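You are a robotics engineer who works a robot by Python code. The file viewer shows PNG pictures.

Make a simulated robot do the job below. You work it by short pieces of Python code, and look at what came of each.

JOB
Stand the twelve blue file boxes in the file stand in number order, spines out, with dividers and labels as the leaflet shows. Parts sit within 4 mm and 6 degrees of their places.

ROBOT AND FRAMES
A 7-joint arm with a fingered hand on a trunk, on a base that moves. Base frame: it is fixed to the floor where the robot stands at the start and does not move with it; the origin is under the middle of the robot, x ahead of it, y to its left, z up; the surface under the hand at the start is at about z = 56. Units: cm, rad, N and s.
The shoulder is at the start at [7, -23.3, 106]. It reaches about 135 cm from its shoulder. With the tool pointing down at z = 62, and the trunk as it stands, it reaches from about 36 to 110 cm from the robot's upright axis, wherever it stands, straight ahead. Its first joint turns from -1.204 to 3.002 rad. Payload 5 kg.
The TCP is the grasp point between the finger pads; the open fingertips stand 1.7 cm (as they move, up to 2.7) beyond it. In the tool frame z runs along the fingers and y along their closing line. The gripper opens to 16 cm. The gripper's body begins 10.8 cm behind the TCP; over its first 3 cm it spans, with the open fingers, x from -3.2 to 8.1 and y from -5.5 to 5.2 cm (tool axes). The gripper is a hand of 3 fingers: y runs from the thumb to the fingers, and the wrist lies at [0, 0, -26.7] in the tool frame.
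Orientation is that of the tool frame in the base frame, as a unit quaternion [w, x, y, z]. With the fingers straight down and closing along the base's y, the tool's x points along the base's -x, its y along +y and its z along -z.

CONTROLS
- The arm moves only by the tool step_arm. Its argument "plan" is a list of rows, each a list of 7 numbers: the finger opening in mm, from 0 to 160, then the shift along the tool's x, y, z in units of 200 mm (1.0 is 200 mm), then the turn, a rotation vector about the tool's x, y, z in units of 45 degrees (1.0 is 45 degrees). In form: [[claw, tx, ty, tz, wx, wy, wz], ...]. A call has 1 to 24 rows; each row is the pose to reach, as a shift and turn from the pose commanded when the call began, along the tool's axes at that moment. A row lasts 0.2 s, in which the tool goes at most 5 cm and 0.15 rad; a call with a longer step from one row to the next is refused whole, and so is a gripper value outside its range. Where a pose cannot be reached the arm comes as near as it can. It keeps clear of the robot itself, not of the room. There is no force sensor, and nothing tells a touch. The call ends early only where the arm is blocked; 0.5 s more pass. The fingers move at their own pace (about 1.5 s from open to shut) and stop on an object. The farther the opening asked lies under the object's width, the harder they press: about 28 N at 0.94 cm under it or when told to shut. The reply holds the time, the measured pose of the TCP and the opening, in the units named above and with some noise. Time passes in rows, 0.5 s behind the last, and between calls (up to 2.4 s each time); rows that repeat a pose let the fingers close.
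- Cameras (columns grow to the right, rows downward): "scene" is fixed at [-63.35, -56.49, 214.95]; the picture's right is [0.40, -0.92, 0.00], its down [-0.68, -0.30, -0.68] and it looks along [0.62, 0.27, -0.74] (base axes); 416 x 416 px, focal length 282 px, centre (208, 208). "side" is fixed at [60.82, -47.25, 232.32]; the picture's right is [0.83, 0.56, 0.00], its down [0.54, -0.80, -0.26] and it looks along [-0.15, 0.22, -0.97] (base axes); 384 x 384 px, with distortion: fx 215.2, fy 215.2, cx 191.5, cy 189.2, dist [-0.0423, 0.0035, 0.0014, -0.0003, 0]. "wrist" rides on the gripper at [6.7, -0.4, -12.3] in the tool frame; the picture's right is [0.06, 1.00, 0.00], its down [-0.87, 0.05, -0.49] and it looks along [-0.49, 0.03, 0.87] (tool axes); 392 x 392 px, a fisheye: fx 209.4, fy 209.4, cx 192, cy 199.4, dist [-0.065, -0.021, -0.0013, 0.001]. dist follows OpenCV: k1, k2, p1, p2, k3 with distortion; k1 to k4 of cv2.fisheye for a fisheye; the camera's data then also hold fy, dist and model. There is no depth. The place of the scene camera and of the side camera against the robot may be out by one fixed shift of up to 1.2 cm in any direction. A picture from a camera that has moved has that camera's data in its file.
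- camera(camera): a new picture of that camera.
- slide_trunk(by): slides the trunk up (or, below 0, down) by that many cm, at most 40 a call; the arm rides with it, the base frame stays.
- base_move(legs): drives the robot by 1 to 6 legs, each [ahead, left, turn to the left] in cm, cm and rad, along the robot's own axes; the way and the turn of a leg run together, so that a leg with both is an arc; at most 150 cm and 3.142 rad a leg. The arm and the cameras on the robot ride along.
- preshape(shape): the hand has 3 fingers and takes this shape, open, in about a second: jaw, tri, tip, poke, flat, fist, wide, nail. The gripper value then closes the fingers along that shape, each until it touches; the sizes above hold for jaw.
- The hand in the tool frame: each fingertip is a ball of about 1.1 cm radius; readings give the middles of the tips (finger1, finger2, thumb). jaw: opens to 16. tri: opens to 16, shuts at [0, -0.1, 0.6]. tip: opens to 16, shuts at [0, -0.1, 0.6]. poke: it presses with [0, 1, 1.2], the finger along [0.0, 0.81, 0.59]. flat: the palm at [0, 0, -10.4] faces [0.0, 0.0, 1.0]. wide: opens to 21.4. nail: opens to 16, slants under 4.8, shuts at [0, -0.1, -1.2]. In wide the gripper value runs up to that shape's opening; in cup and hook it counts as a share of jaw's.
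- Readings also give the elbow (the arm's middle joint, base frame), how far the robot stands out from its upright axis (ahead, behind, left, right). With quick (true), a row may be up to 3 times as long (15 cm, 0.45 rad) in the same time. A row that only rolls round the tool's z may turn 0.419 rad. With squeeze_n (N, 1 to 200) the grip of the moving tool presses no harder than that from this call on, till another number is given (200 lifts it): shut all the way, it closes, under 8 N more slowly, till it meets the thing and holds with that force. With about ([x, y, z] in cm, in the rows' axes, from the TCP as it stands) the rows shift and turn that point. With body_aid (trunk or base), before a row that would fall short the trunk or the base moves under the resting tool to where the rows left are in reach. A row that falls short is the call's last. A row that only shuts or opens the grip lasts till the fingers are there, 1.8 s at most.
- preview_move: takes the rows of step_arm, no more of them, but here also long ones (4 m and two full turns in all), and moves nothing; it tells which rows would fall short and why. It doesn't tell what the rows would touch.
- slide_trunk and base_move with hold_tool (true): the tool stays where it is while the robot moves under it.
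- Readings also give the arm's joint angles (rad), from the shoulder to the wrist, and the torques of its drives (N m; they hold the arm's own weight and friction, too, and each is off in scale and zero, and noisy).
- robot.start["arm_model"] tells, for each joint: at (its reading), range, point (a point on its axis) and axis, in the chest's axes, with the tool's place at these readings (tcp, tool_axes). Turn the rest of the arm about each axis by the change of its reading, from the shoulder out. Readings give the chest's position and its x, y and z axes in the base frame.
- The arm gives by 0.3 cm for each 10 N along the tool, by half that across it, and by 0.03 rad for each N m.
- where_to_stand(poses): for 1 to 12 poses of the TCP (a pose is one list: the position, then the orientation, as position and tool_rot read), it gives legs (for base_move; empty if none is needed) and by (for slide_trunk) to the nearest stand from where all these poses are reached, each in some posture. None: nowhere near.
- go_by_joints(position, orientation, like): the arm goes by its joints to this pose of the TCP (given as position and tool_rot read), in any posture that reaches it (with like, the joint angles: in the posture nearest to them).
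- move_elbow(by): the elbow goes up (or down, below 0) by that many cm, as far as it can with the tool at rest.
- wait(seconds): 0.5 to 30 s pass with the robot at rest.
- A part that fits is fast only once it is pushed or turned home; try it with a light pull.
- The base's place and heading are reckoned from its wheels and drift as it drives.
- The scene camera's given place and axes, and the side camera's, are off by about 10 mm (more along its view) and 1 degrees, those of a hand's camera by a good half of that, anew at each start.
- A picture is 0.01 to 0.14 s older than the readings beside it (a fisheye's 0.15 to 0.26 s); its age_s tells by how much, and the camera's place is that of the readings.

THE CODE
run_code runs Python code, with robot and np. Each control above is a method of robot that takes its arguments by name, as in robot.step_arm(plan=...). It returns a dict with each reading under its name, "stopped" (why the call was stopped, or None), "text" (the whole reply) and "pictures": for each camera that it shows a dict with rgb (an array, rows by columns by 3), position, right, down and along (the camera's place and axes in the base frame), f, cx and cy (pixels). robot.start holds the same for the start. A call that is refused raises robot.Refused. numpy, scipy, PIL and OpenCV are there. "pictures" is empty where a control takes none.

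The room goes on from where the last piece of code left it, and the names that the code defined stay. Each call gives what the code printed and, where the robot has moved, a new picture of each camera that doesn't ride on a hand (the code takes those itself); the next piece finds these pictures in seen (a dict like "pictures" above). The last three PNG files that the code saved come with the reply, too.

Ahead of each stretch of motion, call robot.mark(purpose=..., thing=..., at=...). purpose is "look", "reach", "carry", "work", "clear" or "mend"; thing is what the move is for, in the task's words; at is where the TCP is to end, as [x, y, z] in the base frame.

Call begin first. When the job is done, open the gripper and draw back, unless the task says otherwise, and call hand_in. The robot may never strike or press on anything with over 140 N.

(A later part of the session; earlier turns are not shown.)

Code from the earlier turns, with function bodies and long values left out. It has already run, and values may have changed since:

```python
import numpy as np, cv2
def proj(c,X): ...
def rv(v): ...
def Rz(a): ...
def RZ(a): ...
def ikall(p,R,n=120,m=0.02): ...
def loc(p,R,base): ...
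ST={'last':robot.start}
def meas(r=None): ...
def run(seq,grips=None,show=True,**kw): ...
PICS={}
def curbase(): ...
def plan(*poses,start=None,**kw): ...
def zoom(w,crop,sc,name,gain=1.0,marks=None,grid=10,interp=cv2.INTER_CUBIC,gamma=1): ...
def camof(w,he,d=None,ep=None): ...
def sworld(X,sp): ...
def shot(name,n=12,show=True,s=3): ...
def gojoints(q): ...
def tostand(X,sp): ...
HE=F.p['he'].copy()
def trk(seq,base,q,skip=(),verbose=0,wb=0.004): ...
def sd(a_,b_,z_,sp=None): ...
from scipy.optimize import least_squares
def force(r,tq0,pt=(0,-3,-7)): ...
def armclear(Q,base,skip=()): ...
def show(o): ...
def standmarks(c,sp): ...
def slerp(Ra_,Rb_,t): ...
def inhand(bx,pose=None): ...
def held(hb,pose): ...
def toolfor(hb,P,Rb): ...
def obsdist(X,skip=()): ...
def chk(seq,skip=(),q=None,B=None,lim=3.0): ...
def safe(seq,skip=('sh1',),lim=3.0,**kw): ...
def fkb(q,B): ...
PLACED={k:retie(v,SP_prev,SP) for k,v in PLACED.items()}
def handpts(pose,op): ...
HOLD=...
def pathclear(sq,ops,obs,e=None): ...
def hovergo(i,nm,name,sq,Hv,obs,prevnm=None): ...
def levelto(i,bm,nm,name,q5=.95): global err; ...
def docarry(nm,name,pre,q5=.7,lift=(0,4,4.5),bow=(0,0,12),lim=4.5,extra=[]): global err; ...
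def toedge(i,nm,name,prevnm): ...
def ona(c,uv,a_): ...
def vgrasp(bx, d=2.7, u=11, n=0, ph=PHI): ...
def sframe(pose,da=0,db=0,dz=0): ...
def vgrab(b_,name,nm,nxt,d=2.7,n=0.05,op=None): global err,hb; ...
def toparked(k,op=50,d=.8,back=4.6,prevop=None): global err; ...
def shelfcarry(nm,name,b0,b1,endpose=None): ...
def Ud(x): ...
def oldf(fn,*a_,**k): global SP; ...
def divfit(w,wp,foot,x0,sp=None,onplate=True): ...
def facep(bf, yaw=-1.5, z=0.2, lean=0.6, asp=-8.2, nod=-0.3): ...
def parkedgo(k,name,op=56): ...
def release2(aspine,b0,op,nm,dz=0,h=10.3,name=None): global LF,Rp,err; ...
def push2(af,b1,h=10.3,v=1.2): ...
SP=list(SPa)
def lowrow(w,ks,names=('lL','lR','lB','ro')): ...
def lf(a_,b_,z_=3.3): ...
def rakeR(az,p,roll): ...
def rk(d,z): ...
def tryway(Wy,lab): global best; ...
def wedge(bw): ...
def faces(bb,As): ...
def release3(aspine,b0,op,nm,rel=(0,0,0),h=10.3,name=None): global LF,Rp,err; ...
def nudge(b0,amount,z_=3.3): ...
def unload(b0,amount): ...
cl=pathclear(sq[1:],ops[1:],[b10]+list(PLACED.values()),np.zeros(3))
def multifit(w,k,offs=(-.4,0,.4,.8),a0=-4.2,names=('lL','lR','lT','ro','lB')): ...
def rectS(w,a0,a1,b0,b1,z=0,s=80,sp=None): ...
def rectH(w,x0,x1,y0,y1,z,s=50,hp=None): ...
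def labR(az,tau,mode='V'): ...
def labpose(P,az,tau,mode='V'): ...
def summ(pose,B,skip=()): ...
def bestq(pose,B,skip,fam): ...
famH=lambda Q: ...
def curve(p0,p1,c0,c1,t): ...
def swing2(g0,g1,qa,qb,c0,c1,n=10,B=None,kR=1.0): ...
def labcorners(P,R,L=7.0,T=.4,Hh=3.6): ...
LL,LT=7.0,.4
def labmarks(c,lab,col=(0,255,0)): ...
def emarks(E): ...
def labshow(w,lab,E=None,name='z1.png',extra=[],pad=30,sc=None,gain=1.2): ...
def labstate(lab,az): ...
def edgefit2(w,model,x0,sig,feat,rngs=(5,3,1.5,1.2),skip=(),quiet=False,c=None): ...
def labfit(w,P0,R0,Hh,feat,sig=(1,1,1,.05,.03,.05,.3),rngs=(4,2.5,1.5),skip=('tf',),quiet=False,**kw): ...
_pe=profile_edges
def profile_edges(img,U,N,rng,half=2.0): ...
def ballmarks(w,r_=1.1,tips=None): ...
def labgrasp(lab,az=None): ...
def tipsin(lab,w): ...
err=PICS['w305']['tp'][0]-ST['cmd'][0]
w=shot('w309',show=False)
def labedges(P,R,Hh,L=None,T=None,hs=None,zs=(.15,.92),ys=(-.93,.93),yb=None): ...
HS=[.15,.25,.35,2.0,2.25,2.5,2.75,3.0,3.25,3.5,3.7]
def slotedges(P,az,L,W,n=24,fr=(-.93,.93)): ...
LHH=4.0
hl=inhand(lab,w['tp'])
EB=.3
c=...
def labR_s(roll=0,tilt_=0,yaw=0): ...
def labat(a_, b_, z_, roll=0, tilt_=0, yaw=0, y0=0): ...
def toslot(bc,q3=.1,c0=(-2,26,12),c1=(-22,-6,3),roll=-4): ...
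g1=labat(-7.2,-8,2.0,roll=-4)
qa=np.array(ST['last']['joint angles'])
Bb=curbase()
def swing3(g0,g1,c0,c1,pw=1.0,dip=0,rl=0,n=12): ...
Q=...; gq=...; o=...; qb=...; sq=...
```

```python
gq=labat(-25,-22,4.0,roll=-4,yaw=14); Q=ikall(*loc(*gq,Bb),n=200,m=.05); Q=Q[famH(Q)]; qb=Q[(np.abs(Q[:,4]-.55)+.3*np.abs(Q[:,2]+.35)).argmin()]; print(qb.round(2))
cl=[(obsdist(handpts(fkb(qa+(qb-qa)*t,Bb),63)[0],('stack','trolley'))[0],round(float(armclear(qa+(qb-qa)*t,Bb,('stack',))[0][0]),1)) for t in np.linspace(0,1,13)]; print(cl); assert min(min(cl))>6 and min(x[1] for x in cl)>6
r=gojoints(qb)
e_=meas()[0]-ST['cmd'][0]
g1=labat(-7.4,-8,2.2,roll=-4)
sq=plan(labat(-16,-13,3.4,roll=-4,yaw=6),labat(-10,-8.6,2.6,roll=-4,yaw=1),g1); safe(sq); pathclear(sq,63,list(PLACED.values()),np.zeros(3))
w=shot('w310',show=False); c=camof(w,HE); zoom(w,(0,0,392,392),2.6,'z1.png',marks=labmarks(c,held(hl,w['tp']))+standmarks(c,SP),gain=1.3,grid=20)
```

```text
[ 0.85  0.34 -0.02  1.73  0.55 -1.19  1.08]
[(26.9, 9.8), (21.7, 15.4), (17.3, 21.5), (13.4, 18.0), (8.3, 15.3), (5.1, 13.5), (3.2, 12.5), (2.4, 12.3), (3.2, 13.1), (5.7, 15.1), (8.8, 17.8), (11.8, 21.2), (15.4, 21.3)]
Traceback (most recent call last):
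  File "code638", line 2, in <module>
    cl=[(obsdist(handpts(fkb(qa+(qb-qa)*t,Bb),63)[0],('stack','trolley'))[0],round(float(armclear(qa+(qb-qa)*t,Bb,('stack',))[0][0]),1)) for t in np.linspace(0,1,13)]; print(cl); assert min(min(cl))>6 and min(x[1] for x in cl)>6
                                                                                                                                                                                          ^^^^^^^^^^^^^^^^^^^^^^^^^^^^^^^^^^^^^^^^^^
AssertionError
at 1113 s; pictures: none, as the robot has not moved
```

```python
qb=Q[(np.abs(Q[:,2]+.35)+.2*np.abs(Q[:,4]+.2)).argmin()]; print(qb.round(2))
cl=[(obsdist(handpts(fkb(qa+(qb-qa)*t,Bb),63)[0],('stack','trolley'))[0],round(float(armclear(qa+(qb-qa)*t,Bb,('stack',))[0][0]),1)) for t in np.linspace(0,1,13)]; print(cl); assert np.min(cl)>6
r=gojoints(qb)
g1=labat(-7.4,-8,2.2,roll=-4)
sq=plan(labat(-16,-13,3.4,roll=-4,yaw=6),labat(-10,-8.6,2.6,roll=-4,yaw=1),g1); safe(sq); pathclear(sq,63,list(PLACED.values()),np.zeros(3))
w=shot('w310',show=False); c=camof(w,HE); zoom(w,(0,0,392,392),2.6,'z1.png',marks=labmarks(c,held(hl,w['tp']))+standmarks(c,SP),gain=1.3,grid=20)
```

```text
[ 0.91  0.79 -0.35  1.75 -0.2  -1.25  2.26]
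[(26.9, 9.8), (19.7, 17.1), (13.5, 18.3), (7.9, 14.7), (8.9, 12.7), (11.6, 13.5), (11.5, 15.6), (12.9, 17.8), (17.2, 19.7), (17.9, 21.2), (16.6, 22.4), (15.4, 23.6), (15.4, 25.2)]
Traceback (most recent call last):
  File "code639", line 3, in <module>
    r=gojoints(qb)
  File "code39", line 4, in gojoints
    r=robot.go_by_joints(position=[float(x) for x in p],orientation=R2q(R),like=[float(x) for x in q]); ST['last']=r; ST['cmd']=(p,R); brief(r)
Refused: it found no way there; nothing moved
at 1113 s; pictures: scene, side
```

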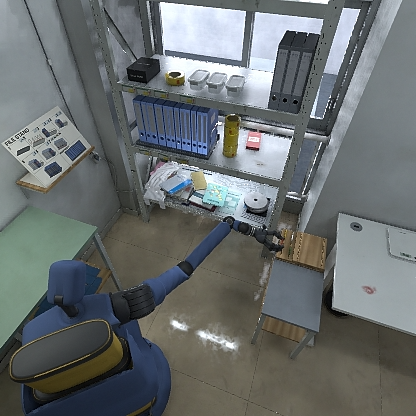

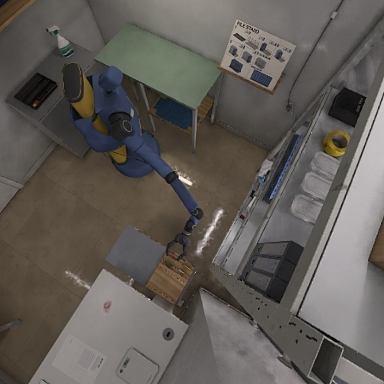

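```python
gq=labat(-18,-42,4.0,roll=-4,yaw=6)
for pw,dip in ((2,0),(2,-15),(3,-15),(2,-25)):
    sq=plan(*swing3(ST['cmd'],gq,(-2,16,12),(-4,-22,-2),pw,dip)); o=trk(sq,Bb,qa,('stack','trolley')); print(pw,dip,len(sq),show(o))
sq=plan(*swing3(ST['cmd'],gq,(-2,16,12),(-4,-22,-2),2,-15)); o=safe(sq,skip=('stack','trolley')); print([obsdist(handpts(p_,63)[0],('stack','trolley')) for p_ in sq[::2]]); pathclear(sq,63,list(PLACED.values())+HOLD[:2],np.zeros(3))
r=run(sq)
sq=plan(labat(-14,-22,3.4,roll=-4,yaw=5),labat(-10,-10,2.6,roll=-4,yaw=1),g1); o=chk(sq,('sh1',)); print(o['Q'].round(2))
```

```text
2 0 22 {'ok': True, 'q': array([ 0.89,  0.26,  0.4 ,  1.7 ,  0.48, -1.11,  0.76]), 'm': 0.31, 'cl': (18.9, 'sh1', 21)}
2 -15 23 {'ok': True, 'q': array([ 0.78,  0.48,  0.24,  1.71,  0.26, -1.17,  1.25]), 'm': 0.31, 'cl': (18.9, 'sh1', 22)}
3 -15 24 {'ok': True, 'q': array([ 0.72,  0.75,  0.07,  1.72, -0.11, -1.19,  1.91]), 'm': 0.32, 'cl': (18.9, 'sh1', 23)}
2 -25 23 {'ok': True, 'q': array([ 0.72,  0.79,  0.04,  1.72, -0.17, -1.19,  2.01]), 'm': 0.32, 'cl': (18.9, 'sh1', 22)}
{'ok': True, 'q': array([ 0.78,  0.48,  0.24,  1.71,  0.26, -1.17,  1.25]), 'm': 0.31, 'cl': (18.9, 'sh1', 22)}
[(27.0, 'postR'), (28.4, 'postR'), (28.0, 'postR'), (27.4, 'sh1'), (24.8, 'sh1'), (22.6, 'sh1'), (20.2, 'sh1'), (17.6, 'sh1'), (14.9, 'sh1'), (12.4, 'sh1'), (10.8, 'sh1'), (10.2, 'sh1')]
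hand clear [5.2, 6.7, 8.5, 10.8, 13.5, 16.6, 20.3, 24.1, 28.1, 31.9, 35.7, 35.9, 32.3, 28.8, 25.6, 22.8, 20.4, 18.6, 17.1, 14.9, 13.4, 12.4, 11.9]
t 1118.4 stop None pos [71.26, 20.04, 99.83] open 6.35 q [0.759, 0.585, 0.15, 1.73, 0.155, -1.206, 1.485] elbow [19.76, -3.44, 63.11] base [-48.69, 4.1, 0.817] chest [-48.21, 3.93, 94.2]
  err [0.02 0.09 0.17] [ 0.13  0.05 -0.08]
{'ok': True, 'q': array([ 1.26,  0.36, -0.54,  0.88,  0.61, -0.91,  1.58]), 'm': 0.76, 'cl': (9.9, 'postL', 9)}
[[ 0.76  0.58  0.13  1.7   0.18 -1.18  1.48]
 [ 0.81  0.6   0.01  1.65  0.27 -1.17  1.49]
 [ 0.86  0.6  -0.11  1.59  0.35 -1.16  1.5 ]
 [ 0.92  0.59 -0.21  1.52  0.42 -1.14  1.5 ]
 [ 0.98  0.56 -0.29  1.44  0.48 -1.12  1.5 ]
 [ 1.04  0.53 -0.37  1.35  0.54 -1.09  1.49]
 [ 1.11  0.49 -0.46  1.23  0.6  -1.05  1.5 ]
 [ 1.18  0.42 -0.51  1.08  0.64 -1.    1.51]
 [ 1.23  0.38 -0.54  0.95  0.63 -0.94  1.56]
 [ 1.26  0.36 -0.54  0.88  0.61 -0.91  1.58]]
at 1118 s; pictures: scene, side
```

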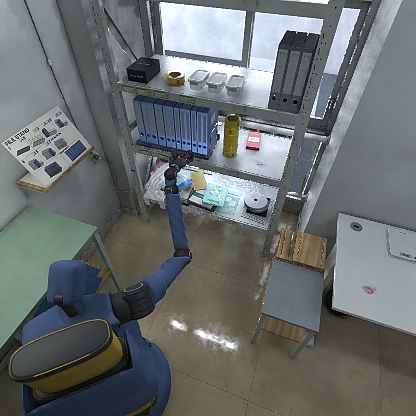

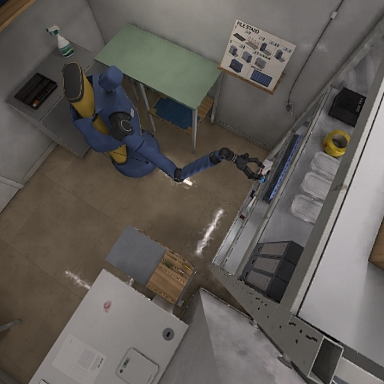

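```python
w=shot('w310',show=False); c=camof(w,HE); zoom(w,(0,0,392,392),2.6,'z2.png',marks=labmarks(c,held(hl,w['tp']))+standmarks(c,SP),gain=1.3,grid=20)
safe(sq); pathclear(sq,63,list(PLACED.values()),np.zeros(3)); r=run(sq)
w=shot('w311',show=False); c=camof(w,HE); zoom(w,(90,130,310,300),5,'z1.png',marks=labmarks(c,held(hl,w['tp']))+standmarks(c,SP),gain=1.6,grid=20)
```

```text
{'ok': True, 'q': array([ 1.26,  0.36, -0.54,  0.88,  0.61, -0.91,  1.58]), 'm': 0.76, 'cl': (9.9, 'postL', 9)}
hand clear [11.6, 10.9, 10.1, 9.2, 8.2, 7.1, 6.1, 4.6, 2.6, 1.4]
t 1121.7 stop None pos [78.68, 54.68, 97.65] open 6.28 q [1.272, 0.374, -0.583, 0.899, 0.606, -0.941, 1.604] elbow [21.77, 17.84, 81.41] base [-48.69, 4.1, 0.815] chest [-48.17, 4.12, 93.96]
  err [ 0.06 -0.23 -0.01] [-0.01  0.07 -0.08]
at 1122 s; pictures: scene, side, z2.png, z1.png
```

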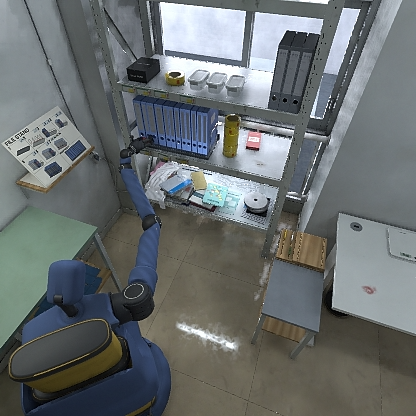

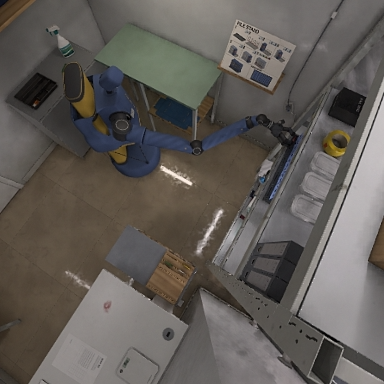

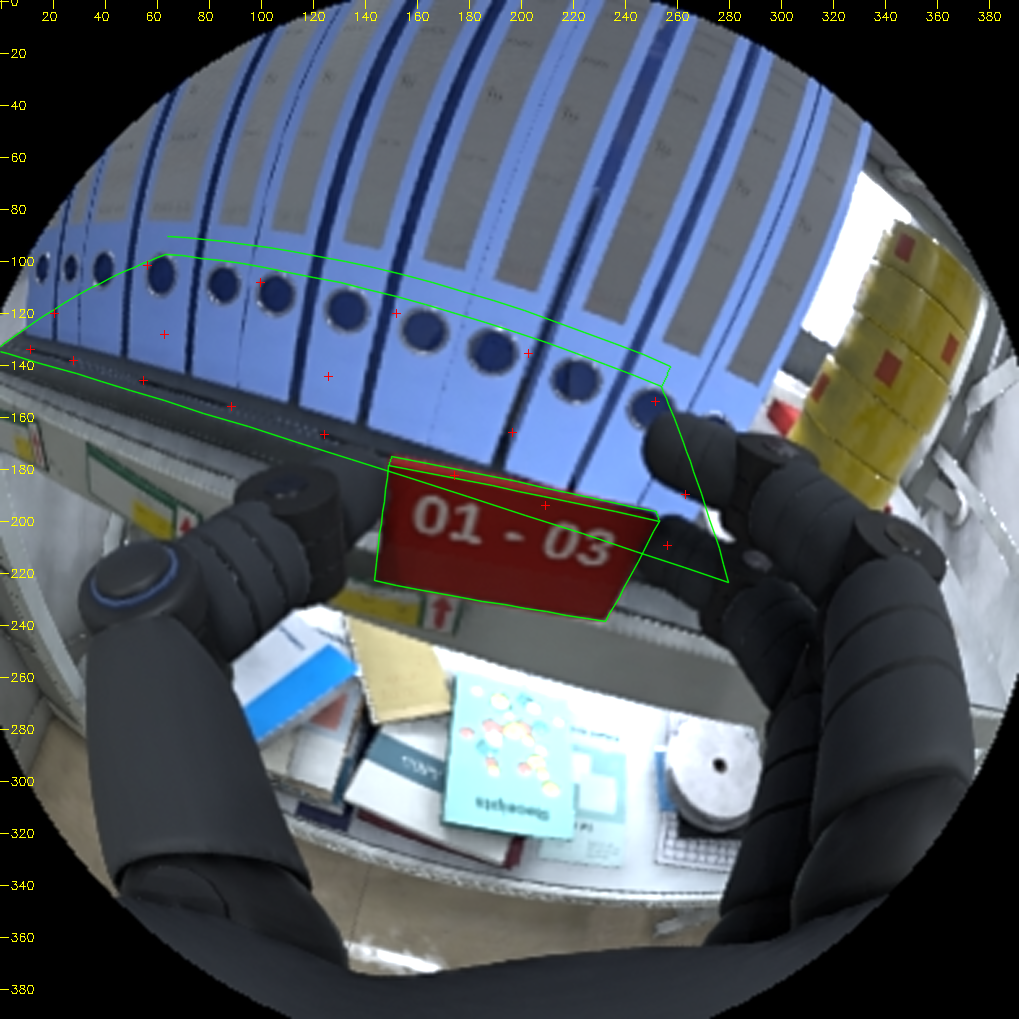

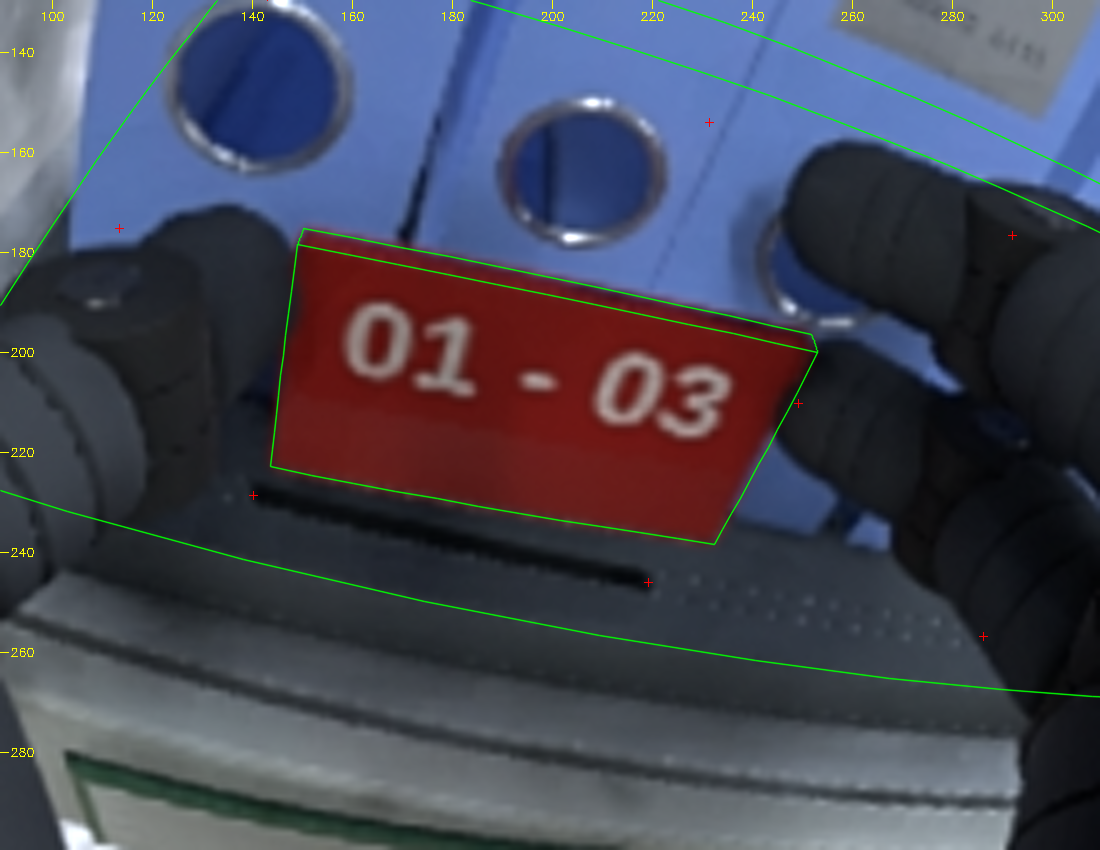

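```python
SLL=7.07
def slotfit(w,S0,sz=.001,sL=.5,rngs=(3,2,1.5),skip=(),fr=(-.93,.93),quiet=False,syaw=.05):
    global EB
    EB=0
    try: x,E=edgefit2(w,lambda x:slotedges(S0[0]+RZ(S0[1])@x[:3],S0[1]+x[3],x[4],x[5],fr=fr),[0,0,0,0,SLL,.47],np.array([1,1,sz,syaw,sL,.1]),(-1/3,-1/3,-1/3),rngs=rngs,skip=skip,quiet=quiet)
    finally: EB=.3
    return (S0[0]+RZ(S0[1])@x[:3],S0[1]+x[3],x[4],x[5]),E
def slotmarks(c,S,col=(0,255,255)):
    C=np.array([[sx*.25,sy*3.55,0] for sx,sy in ((-1,1),(-1,-1),(1,-1),(1,1))])@RZ(S[1]).T+S[0]
    return [(proj(c,np.linspace(C[i],C[(i+1)%4],12)),col,1) for i in range(4)]
def rel(lab,S):
    C=(np.array([[0,LL/2,-LHH],[0,-LL/2,-LHH],[0,0,0]])@lab[1].T+lab[0]-S[0])@RZ(S[1]); R=RZ(S[1]).T@lab[1]
    print('bottom left (a,b-3.5,z)',(C[0]-[0,3.5,0]).round(3).tolist(),' right (a,b+3.5,z)',(C[1]+[0,3.5,0]).round(3).tolist(),' top',C[2].round(2).tolist(),'yaw %.2f roll %.2f tilt %.2f'%(np.degrees(np.arctan2(-R[0,1],R[1,1])),np.degrees(R[2,1]),np.degrees(R[0,2]))); return C
w=PICS['w311']; l0=held(hl,w['tp'])
lab,E=labfit(w,l0[0],l0[1],LHH,'red',sig=(.3,.3,.3,.05,.05,.05,.001),hs=HS); print(tipsin(lab,w))
S0=(sd(-6.4,-8,0,SP),SP[3])
S,E2=slotfit(w,S0); print(tostand(S[0],SP)); rel(lab,S)
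S,E2=slotfit(w,S0,sz=1,sL=.001); print(tostand(S[0],SP)); rel(lab,S)
labshow(w,lab,E,extra=slotmarks(camof(w,HE),S)+emarks(E2),pad=22,gain=2)
```

```text
x [0.071, 0.015, -0.004, 0.004, 0.032, 0.005, -0.0] sd [0.024, 0.011, 0.016, 0.004, 0.004, 0.005, 0.001]
   {'tr': (24, -0.04, 15), 'bo': (24, 0.0, 13), 'le': (11, 0.01, 12), 'ri': (11, -0.04, 14)}
[[0.4, -3.54, 1.87], [-0.01, -4.38, -1.04], [0.05, 4.59, -1.18]]
x [0.04, -0.001, 0.0, -0.004, 7.164, 0.451] sd [0.006, 0.014, 0.001, 0.003, 0.028, 0.011]
   {'bk': (24, 0.01, 7), 'fr': (24, -0.02, 8), 'le': (3, 0.0, 6), 'ri': (3, -0.09, 9)}
[[-6.36 -8.    0.  ]]
bottom left (a,b-3.5,z) [-0.894, -0.133, 1.808]  right (a,b+3.5,z) [-0.831, -0.118, 2.261]  top [-0.73, 0.13, 6.02] yaw 0.52 roll -3.71 tilt 1.94
x [-0.113, 0.038, 0.172, -0.004, 7.07, 0.445] sd [0.047, 0.018, 0.052, 0.003, 0.001, 0.011]
   {'bk': (24, 0.01, 7), 'fr': (24, -0.02, 8), 'le': (3, 0.0, 6), 'ri': (3, -0.09, 9)}
[[-6.51 -7.96  0.17]]
bottom left (a,b-3.5,z) [-0.741, -0.171, 1.636]  right (a,b+3.5,z) [-0.678, -0.156, 2.089]  top [-0.57, 0.1, 5.85] yaw 0.52 roll -3.71 tilt 1.94
at 1122 s; pictures: z1.png
```

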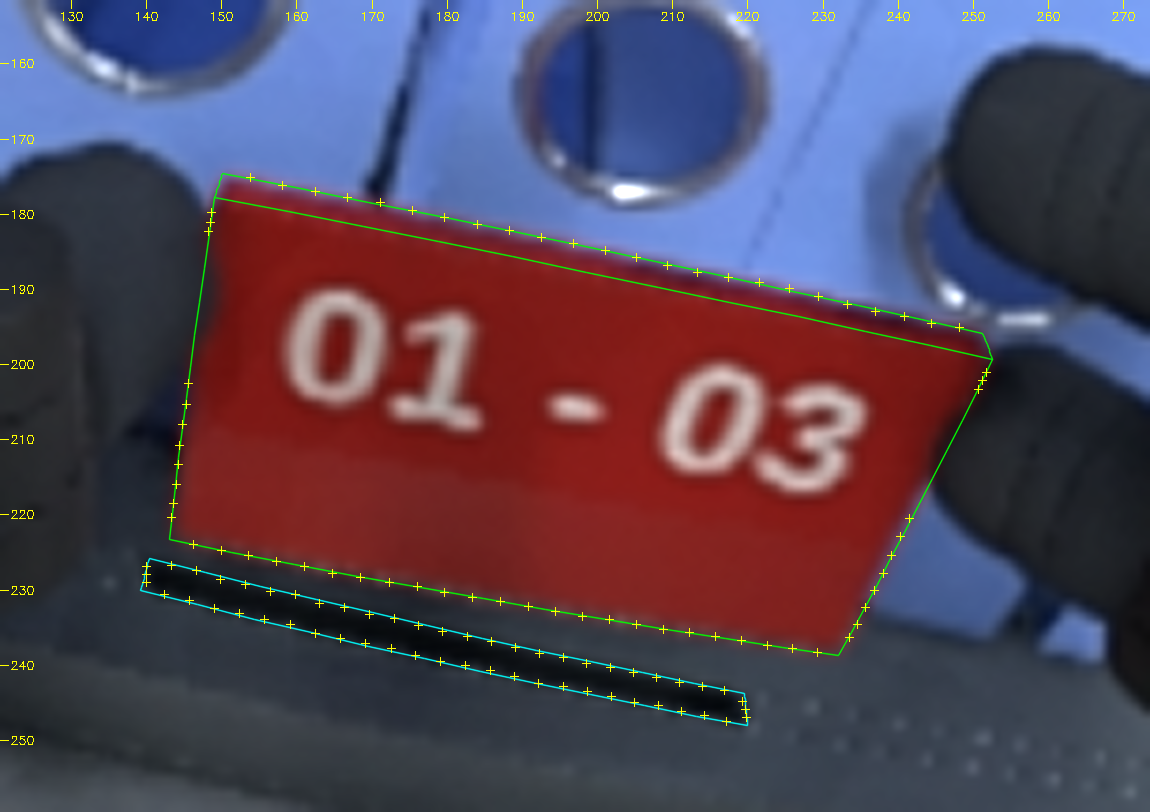

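```python
S=(sd(-6.44,-7.98,.09,SP),SP[3]-.004,7.1,.47)
hl_a=hl; hl=inhand(lab,w['tp'])
hl=((hl[0]+hl_a[0])/2,slerp(hl[1],hl_a[1],.5),LHH)
def slotpose(da,db,z_,roll=0,tilt_=0,yaw=0,y0=3.5):  # the label's bottom point y0 at (da, y0+db, z) from the slot's middle
    R=Rz(S[1]+np.radians(yaw))@rv(np.array([np.radians(roll),0,0]))@rv(np.array([0,np.radians(tilt_),0]))
    p_=toolfor(hl,S[0]+RZ(S[1])@[da,y0+db,z_]-R@np.array([0,y0,-LHH]),R); return (p_[0]-err,eR.T@p_[1])
def seterr(w):
    global err,eR
    err=w['tp'][0]-ST['cmd'][0]; eR=w['tp'][1]@ST['cmd'][1].T
def look(name,col,show_=True,sL=.03,sz=.12,fr=(-.93,.93),skip=(),hs=HS,yb=None,lskip=('tf',)):
    w=shot(name,show=False); l0=held(hl,w['tp'])
    lab,E=labfit(w,l0[0],l0[1],LHH,col,sig=(.1,.1,.1,.03,.015,.02,.001),hs=hs,yb=yb,skip=lskip,rngs=(3,2,1.5)); Sn,E2=slotfit(w,S,sz=sz,sL=sL,fr=fr,skip=skip,syaw=.005,rngs=(2,1.5)); print('slot',tostand(Sn[0],SP).round(2)); rel(lab,Sn)
    if show_: labshow(w,lab,E,extra=slotmarks(camof(w,HE),Sn)+emarks(E2),pad=18,gain=2); labshow(w,lab,None,name='z2.png',pad=18,gain=2.4) if False else None
    return w,lab,Sn
seterr(w); g=slotpose(0,-.2,.55,roll=-4.5); sq=plan(g,v=.8); safe(sq); r=run(sq)
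w,lab,Sn=look('w312','red')
zoom(w,(130,205,250,255),10,'z2.png',gain=2.6)
```

```text
{'ok': True, 'q': array([ 1.26,  0.37, -0.58,  0.85,  0.6 , -0.89,  1.62]), 'm': 0.77, 'cl': (9.4, 'postL', 1)}
t 1122.6 stop None pos [79.35, 54.77, 96.65] open 6.36 q [1.267, 0.37, -0.592, 0.871, 0.614, -0.906, 1.611] elbow [21.77, 17.73, 80.97] base [-48.69, 4.1, 0.815] chest [-48.17, 4.12, 93.96]
  err [ 0.05 -0.22  0.12] [ 0.24  0.12 -0.13]
x [0.043, 0.003, -0.009, 0.001, 0.017, -0.002, 0.0] sd [0.023, 0.01, 0.015, 0.003, 0.004, 0.005, 0.001]
   {'tr': (24, -0.05, 15), 'bo': (24, -0.03, 10), 'le': (11, 0.02, 11), 'ri': (11, 0.03, 13)}
x [-0.056, 0.048, 0.095, -0.001, 7.08, 0.439] sd [0.052, 0.017, 0.055, 0.003, 0.028, 0.013]
   {'bk': (17, -0.02, 4), 'fr': (24, -0.0, 6), 'le': (3, 0.02, 3), 'ri': (3, -0.06, 6)}
slot [[-6.5  -7.93  0.19]]
bottom left (a,b-3.5,z) [0.051, -0.325, 0.493]  right (a,b+3.5,z) [0.025, -0.306, 1.006]  top [0.11, -0.02, 4.74] yaw -0.21 roll -4.20 tilt 1.04
at 1123 s; pictures: scene, side, z1.png, z2.png
```

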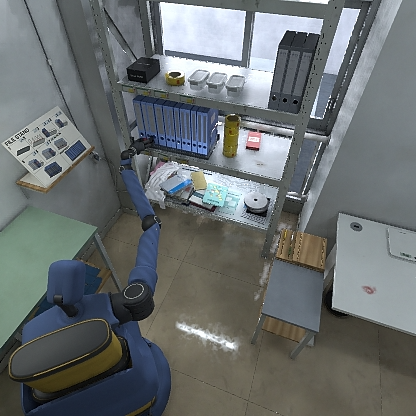

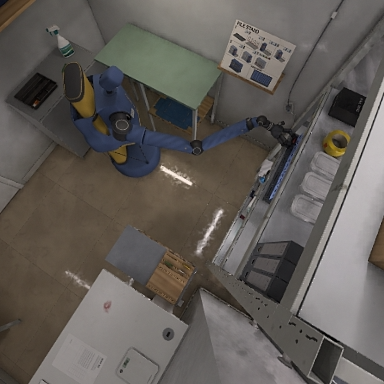

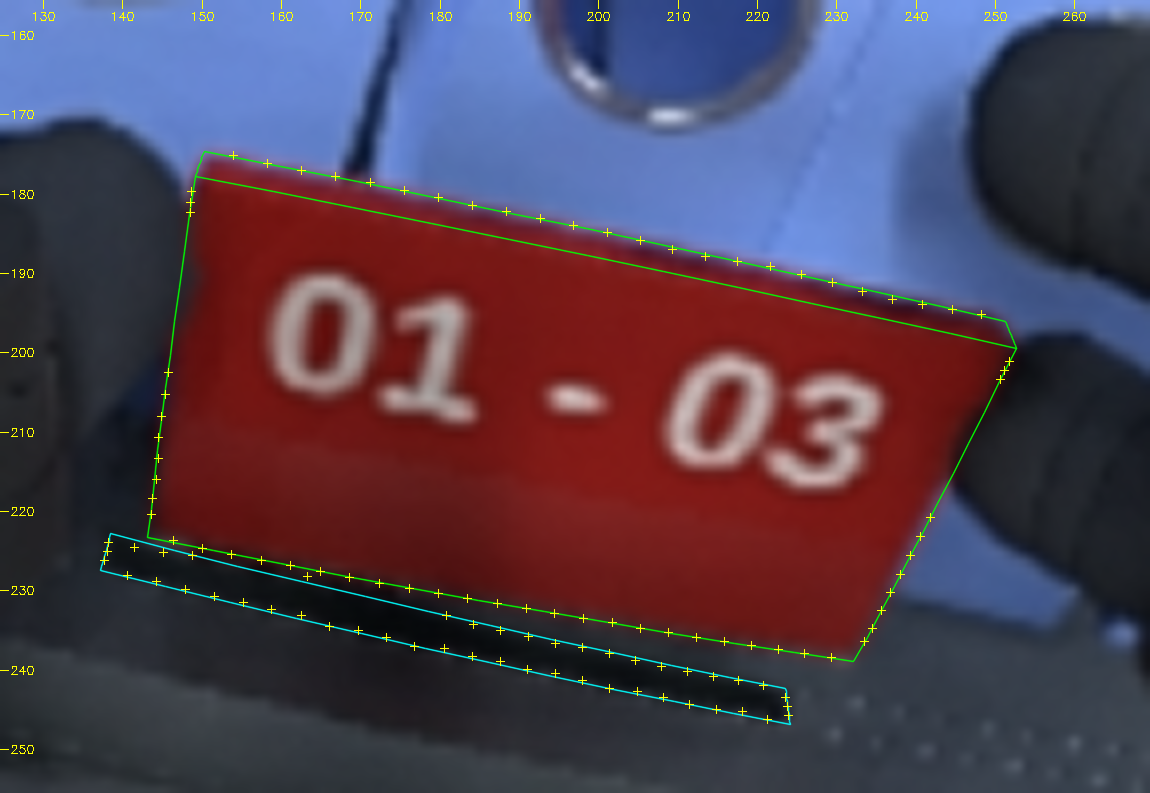

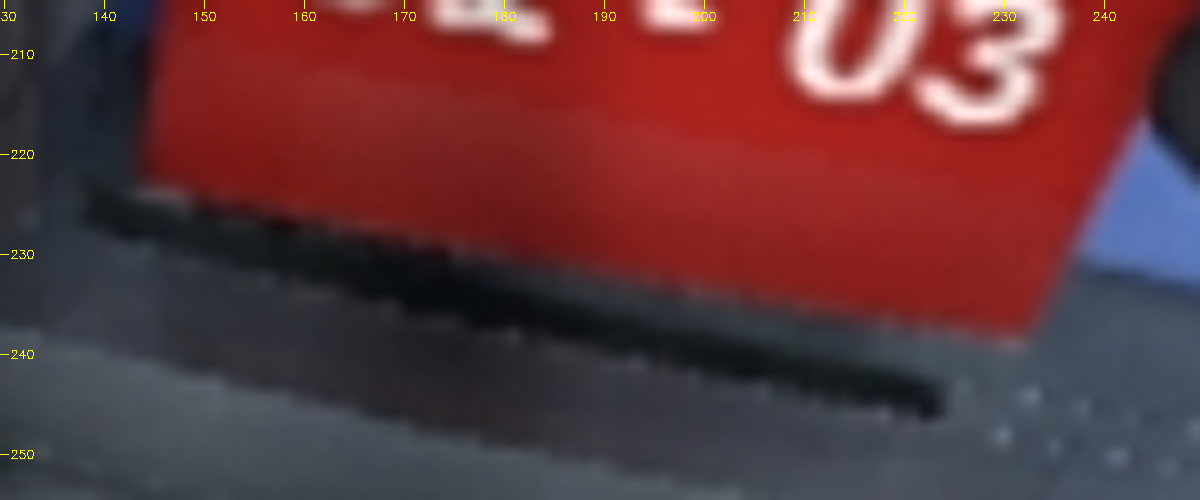

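```python
A_=RZ(S[1]); c0=ST['cmd']; tq0=np.array(ST['last']['joint torques'])
sq=[(c0[0]+A_@[0,0.04,-.35],c0[1]),(c0[0]+A_@[0,0.06,-.62],c0[1]),(c0[0]+A_@[0,0.08,-.85],c0[1])]; r=run(sq); print(force(r,tq0,(0,0,0))[0],r['fingertips'])
w,lab,Sn=look('w313','red',fr=(-.93,-.2),skip=('bk',),yb=(-.93,-.1),hs=HS[:-2])
zoom(w,(130,205,250,255),10,'z2.png',gain=2.6)
```

```text
t 1123.7 stop None pos [79.56, 54.86, 95.56] open 6.26 q [1.26, 0.365, -0.59, 0.866, 0.616, -0.895, 1.614] elbow [21.35, 17.96, 80.54] base [-48.69, 4.1, 0.815] chest [-48.17, 4.12, 93.96]
  err [ 0.27 -0.21 -0.12] [ 0.24  0.2  -0.15]
[ 2.8  2.  -0.2] [[1.45, 4.11, 0.66], [-1.53, 4.34, 0.69], [-0.05, -4.29, 0.55]]
x [-0.029, 0.001, 0.201, 0.055, -0.031, -0.0, -0.0] sd [0.03, 0.011, 0.018, 0.004, 0.004, 0.007, 0.001]
   {'tr': (24, -0.02, 16), 'bo': (24, 0.01, 9), 'le': (8, -0.06, 9), 'ri': (9, -0.02, 11)}
x [0.054, -0.043, -0.25, -0.001, 7.045, 0.47] sd [0.08, 0.03, 0.063, 0.004, 0.028, 0.1]
   {'fr': (24, 0.02, 4), 'le': (1, 0.24, 1), 'ri': (3, 0.11, 7)}
slot [[-6.39 -8.02 -0.16]]
bottom left (a,b-3.5,z) [0.166, 0.207, 0.214]  right (a,b+3.5,z) [0.16, 0.209, 0.361]  top [0.05, 0.29, 4.28] yaw -0.05 roll -1.20 tilt -1.67
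at 1124 s; pictures: scene, side, z1.png, z2.png
```

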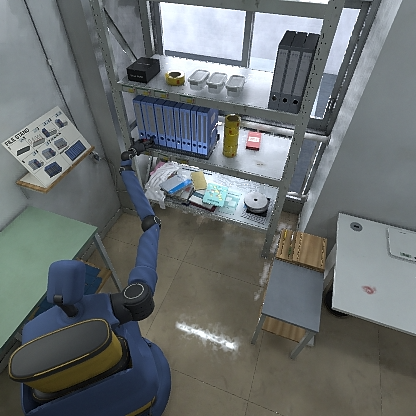

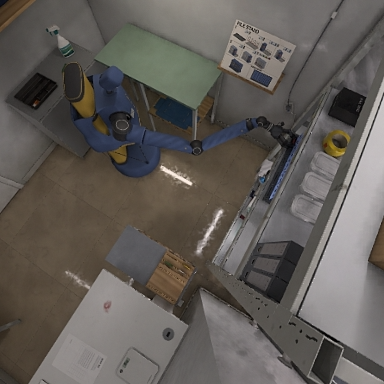

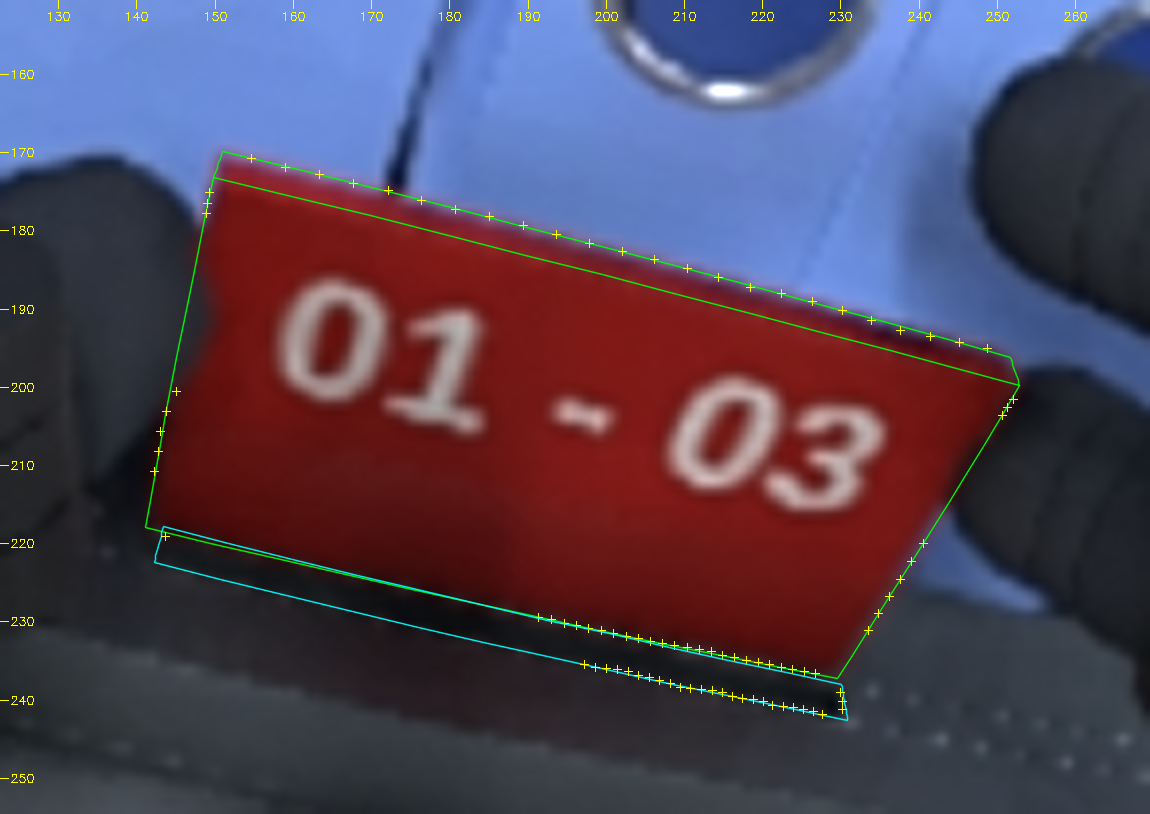

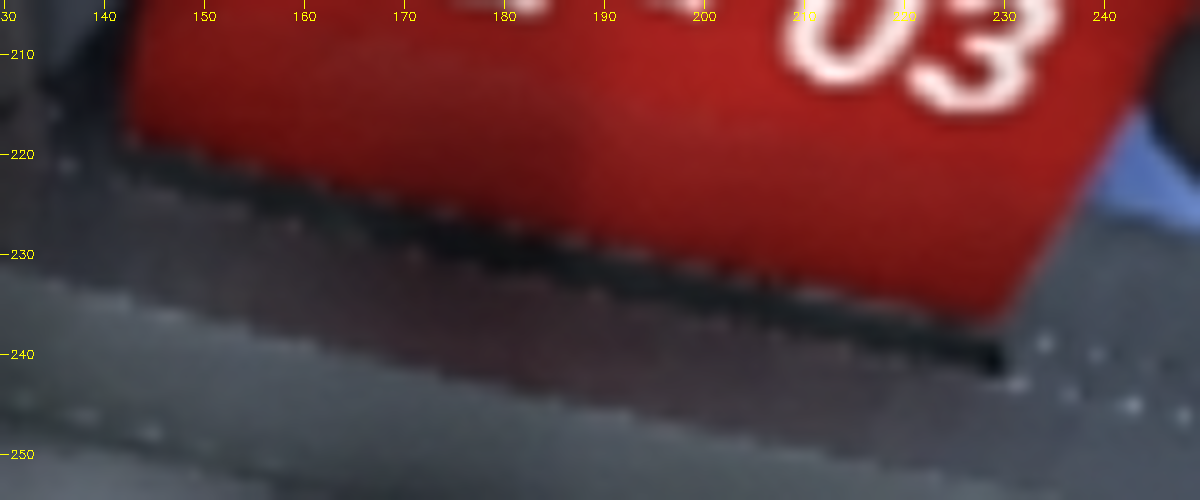

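```python
def ringfit(w,bc,a_=-4.2,z0=5.6):
    global EB
    an=np.linspace(0,2*np.pi,33)[:-1]; c=camof(w,HE); rgb=np.asarray(w['rgb'],np.float32); img=-(rgb[...,2]); x=np.array([bc,z0,1.15])
    for rng in (5,3,2):
        f0=lambda x:proj(c,sworld(np.c_[np.full(32,a_),x[0]+x[2]*np.cos(an),x[1]+x[2]*np.sin(an)],SP))
        U=f0(x); N=U-U.mean(0); N/=np.linalg.norm(N,axis=1)[:,None]; V,ok,ref=_pe(-(rgb[...,0]+rgb[...,1])/2,U,N,rng)
        x=least_squares(lambda x:((f0(x)-V)*N).sum(1)[ok],x,loss='soft_l1',f_scale=.3).x
    return x.round(3)
for nm in ('w311','w312','w313'):
    w=PICS[nm]; print(nm,tostand(w['tp'][0],SP).round(2),'ring2',ringfit(w,-8.0),'ring1',ringfit(w,-3.1))
    Sx,_=slotfit(w,(sd(-6.4,-8,0,SP),SP[3]-.004),skip=('bk',) if nm=='w313' else (),rngs=(2.5,1.5),quiet=True,syaw=.003); print('   slot front edge a',round(tostand(Sx[0],SP)[0][0]-Sx[3]/2,3),'ends',(tostand(Sx[0],SP)[0][1]+np.array([.5,-.5])*Sx[2]).round(3))
    print('   fk',tostand(fkb(np.array(w['read']['joint angles']),curbase())[0],SP).round(2),w['read']['chest position'],w['read']['chest axes'][2])
```

```text
w311 [[-7.5  -7.67  5.7 ]] ring2 [-8.13  6.06  1.23] ring1 [-3.03  6.21  1.24]
   slot front edge a -6.585 ends [ -4.42 -11.58]
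   fk [[-8.38 -7.02  6.99]] [-48.17, 4.12, 93.96] [0.0069, 0.0016, 1.0]
w312 [[-6.8  -7.75  4.6 ]] ring2 [-8.16  6.08  1.21] ring1 [-2.99  6.26  1.25]
   slot front edge a -6.544 ends [ -4.38 -11.58]
   fk [[-7.71 -7.05  5.71]] [-48.17, 4.12, 93.96] [0.0069, 0.0017, 1.0]
w313 [[-6.68 -7.54  3.59]] ring2 [-8.14  6.    1.11] ring1 [-2.98  6.03  1.26]
   slot front edge a -6.783 ends [ -4.38 -11.44]
   fk [[-7.71 -6.7   4.89]] [-48.17, 4.12, 93.96] [0.0069, 0.0016, 1.0]
at 1124 s; pictures: none, as the robot has not moved
```

```python
SLL=7.17; w=PICS['w313']; l0=held(hl,w['tp'])
lab,E=labfit(w,lab[0],lab[1],LHH,'red',sig=(.2,.2,.2,.05,.05,.03,.001),hs=HS); hl=inhand(lab,w['tp']); print(tipsin(lab,w))
Sn,_=slotfit(w,(sd(-6.4,-8,0,SP),SP[3]-.004),sz=.3,sL=.02,skip=('bk',),rngs=(2.5,1.5),syaw=.003); print(tostand(Sn[0],SP)); C=rel(lab,Sn)
# contact fixes the height: slide the slot along the line of sight until the low corner lies on it
c=camof(w,HE); d=Sn[0]-np.array(c['position']); S=(Sn[0]+d/d[2]*C[0,2],Sn[1],7.1,.5); rel(lab,S); print(tostand(S[0],SP))
seterr(w); print(err)
g=slotpose(0,.25,.35,roll=4.5,y0=-3.5); c0=ST['cmd']
sq=[(c0[0]+[0,0,.45],c0[1]),(g[0]+[0,0,.15],slerp(c0[1],g[1],.6)),g]; safe(sq)
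robot.mark(purpose='mend',thing='red label 01 - 03 (it landed beside its slot)',at=[float(x) for x in g[0]])
r=run(sq); w,lab,Sn=look('w314','red',show_=False); print(tostand(w['tp'][0],SP))
r=robot.wait(seconds=1.5); ST['last']=r; w,lab,Sn=look('w315','red'); print(tostand(w['tp'][0],SP))
```

```text
x [-0.028, -0.005, 0.018, 0.003, -0.001, 0.006, 0.0] sd [0.025, 0.01, 0.017, 0.003, 0.004, 0.005, 0.001]
   {'tr': (24, -0.02, 16), 'bo': (24, -0.0, 9), 'le': (10, -0.04, 9), 'ri': (11, 0.01, 11)}
[[0.59, -3.48, 1.71], [0.13, -4.39, -1.1], [0.17, 4.34, -1.68]]
x [-0.131, 0.135, -0.018, 0.001, 7.17, 0.471] sd [0.281, 0.174, 0.284, 0.002, 0.02, 0.1]
   {'fr': (23, -0.01, 3), 'le': (0, None, 1), 'ri': (3, 0.01, 7)}
[[-6.53 -7.86 -0.02]]
bottom left (a,b-3.5,z) [0.268, 0.056, 0.099]  right (a,b+3.5,z) [0.298, 0.058, 0.227]  top [0.16, 0.13, 4.16] yaw 0.25 roll -1.04 tilt -1.72
bottom left (a,b-3.5,z) [0.367, 0.028, 0.0]  right (a,b+3.5,z) [0.397, 0.03, 0.128]  top [0.26, 0.1, 4.06] yaw 0.25 roll -1.04 tilt -1.72
[[-6.63 -7.84  0.08]]
[ 0.18 -0.11 -0.09]
{'ok': True, 'q': array([ 1.25,  0.36, -0.52,  0.87,  0.6 , -0.9 ,  1.66]), 'm': 0.76, 'cl': (9.3, 'postL', 0)}
t 1125.3 stop None pos [79.27, 54.73, 96.4] open 6.25 q [1.257, 0.351, -0.529, 0.883, 0.611, -0.908, 1.644] elbow [21.23, 18.7, 80.4] base [-48.69, 4.1, 0.815] chest [-48.17, 4.13, 93.96]
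  err [ 0.24 -0.19  0.14] [-0.12 -0.03  0.13]
x [0.022, 0.108, -0.011, 0.008, 0.016, -0.001, 0.0] sd [0.026, 0.011, 0.017, 0.003, 0.004, 0.005, 0.001]
   {'tr': (24, -0.03, 15), 'bo': (24, -0.03, 10), 'le': (8, 0.03, 10), 'ri': (11, 0.03, 12)}
x [-0.005, -0.018, 0.162, -0.011, 7.185, 0.678] sd [0.056, 0.018, 0.058, 0.004, 0.028, 0.037]
   {'bk': (14, 0.0, 6), 'fr': (3, -0.22, 1), 'le': (2, -0.09, 2), 'ri': (3, -0.02, 5)}
slot [[-6.63 -7.85  0.24]]
bottom left (a,b-3.5,z) [-0.064, 0.307, 0.962]  right (a,b+3.5,z) [0.048, 0.331, 0.393]  top [0.05, -0.01, 4.66] yaw 0.92 roll 4.66 tilt 0.77
[[-6.94 -7.73  4.39]]
x [0.012, 0.109, -0.005, 0.009, 0.015, 0.001, 0.0] sd [0.025, 0.011, 0.016, 0.003, 0.004, 0.005, 0.001]
   {'tr': (24, -0.01, 15), 'bo': (24, -0.02, 10), 'le': (8, 0.03, 10), 'ri': (11, 0.01, 12)}
x [0.312, -0.214, -0.096, -0.007, 7.159, 0.437] sd [0.051, 0.015, 0.056, 0.003, 0.028, 0.013]
   {'bk': (23, -0.01, 6), 'fr': (24, -0.01, 5), 'le': (3, 0.04, 3), 'ri': (3, 0.02, 6)}
slot [[-6.32 -8.05 -0.02]]
bottom left (a,b-3.5,z) [-0.385, 0.484, 1.196]  right (a,b+3.5,z) [-0.291, 0.508, 0.628]  top [-0.29, 0.17, 4.9] yaw 0.78 roll 4.65 tilt 0.71
[[-6.94 -7.75  4.36]]
at 1127 s; pictures: scene, side, z1.png
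```

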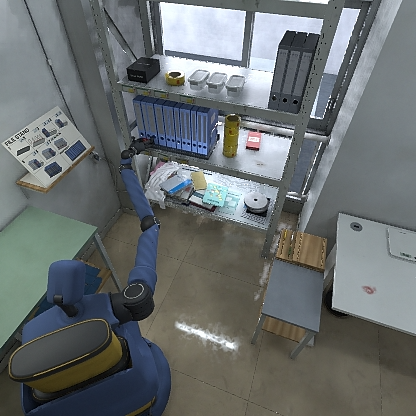

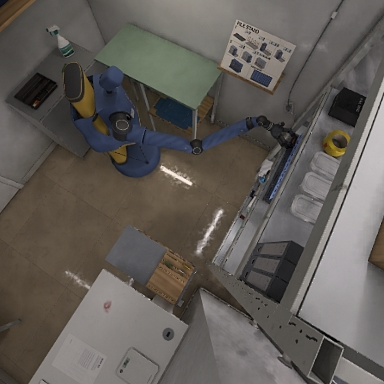

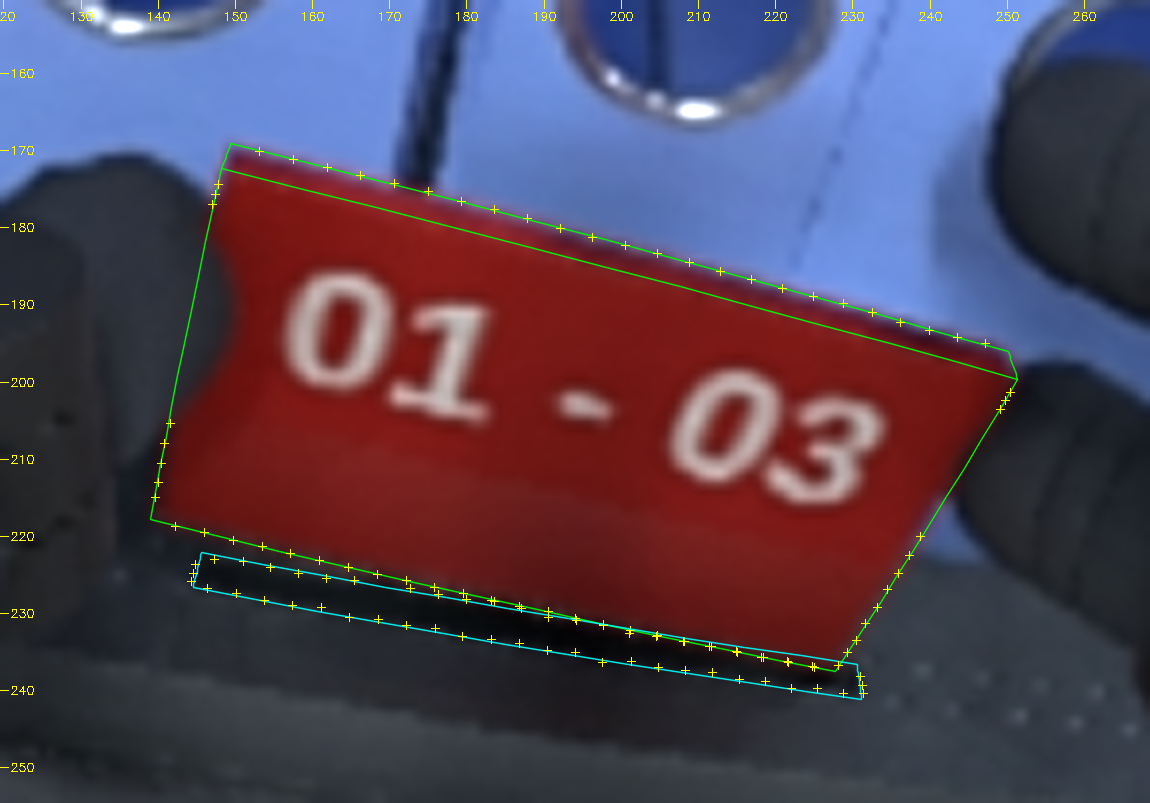

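```python
print(w['read']['fingertips'],tipsin(lab,w)); hl=inhand(lab,w['tp']); S=Sn
def step(da,db,dz,droll=0,dyaw=0,dtilt=0,y0=-3.5,n=1,op=None):
    # shift of the label's bottom point y0 in slot axes, and turns about that point
    A_=RZ(S[1]); c0=ST['cmd']; l_=held(hl,c0); piv=l_[0]+l_[1]@[0,y0,-LHH]; out=[]
    for t in np.linspace(0,1,n+1)[1:]:
        Q_=rv(A_@np.radians([droll,dtilt,dyaw])*t); out.append((piv+A_@[da,db,dz]*t+Q_@(c0[0]-piv),Q_@c0[1]))
    return out
robot.mark(purpose='carry',thing='red label 01 - 03',at=[float(x) for x in labat(-6.4,-8,-1.0)[0]])
r=run(step(.14,-.2,-.33,dyaw=-.6,dtilt=-.5)); w,lab,Sn=look('w316','red',fr=(-.1,.93)); print(tostand(w['tp'][0],SP)); zoom(w,(130,205,250,255),10,'z2.png',gain=2.6)
```

```text
[[1.45, 4.11, 0.66], [-1.53, 4.34, 0.69], [-0.05, -4.29, 0.55]] [[0.55, -3.57, 1.75], [0.13, -4.51, -1.05], [0.19, 4.22, -1.71]]
t 1127.5 stop None pos [79.36, 54.61, 96.01] open 6.25 q [1.255, 0.351, -0.534, 0.878, 0.625, -0.901, 1.648] elbow [21.16, 18.32, 80.43] base [-48.69, 4.1, 0.815] chest [-48.17, 4.12, 93.96]
  err [ 0.17 -0.12  0.08] [0.07 0.03 0.34]
x [0.003, 0.001, -0.0, -0.0, 0.0, -0.0, 0.0] sd [0.025, 0.011, 0.016, 0.003, 0.004, 0.005, 0.001]
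   {'tr': (24, -0.0, 16), 'bo': (24, -0.02, 9), 'le': (8, -0.01, 10), 'ri': (11, 0.01, 11)}
x [-0.027, 0.119, -0.061, -0.007, 7.164, 0.398] sd [0.064, 0.026, 0.067, 0.004, 0.028, 0.013]
   {'bk': (23, -0.05, 6), 'fr': (24, 0.0, 4), 'le': (2, 0.1, 2), 'ri': (3, -0.01, 5)}
slot [[-6.34 -7.93 -0.08]]
bottom left (a,b-3.5,z) [-0.266, 0.298, 0.92]  right (a,b+3.5,z) [-0.169, 0.324, 0.328]  top [-0.2, -0.03, 4.61] yaw 0.79 roll 4.85 tilt 0.30
[[-6.88 -7.82  4.01]]
at 1127 s; pictures: scene, side, z1.png, z2.png
```

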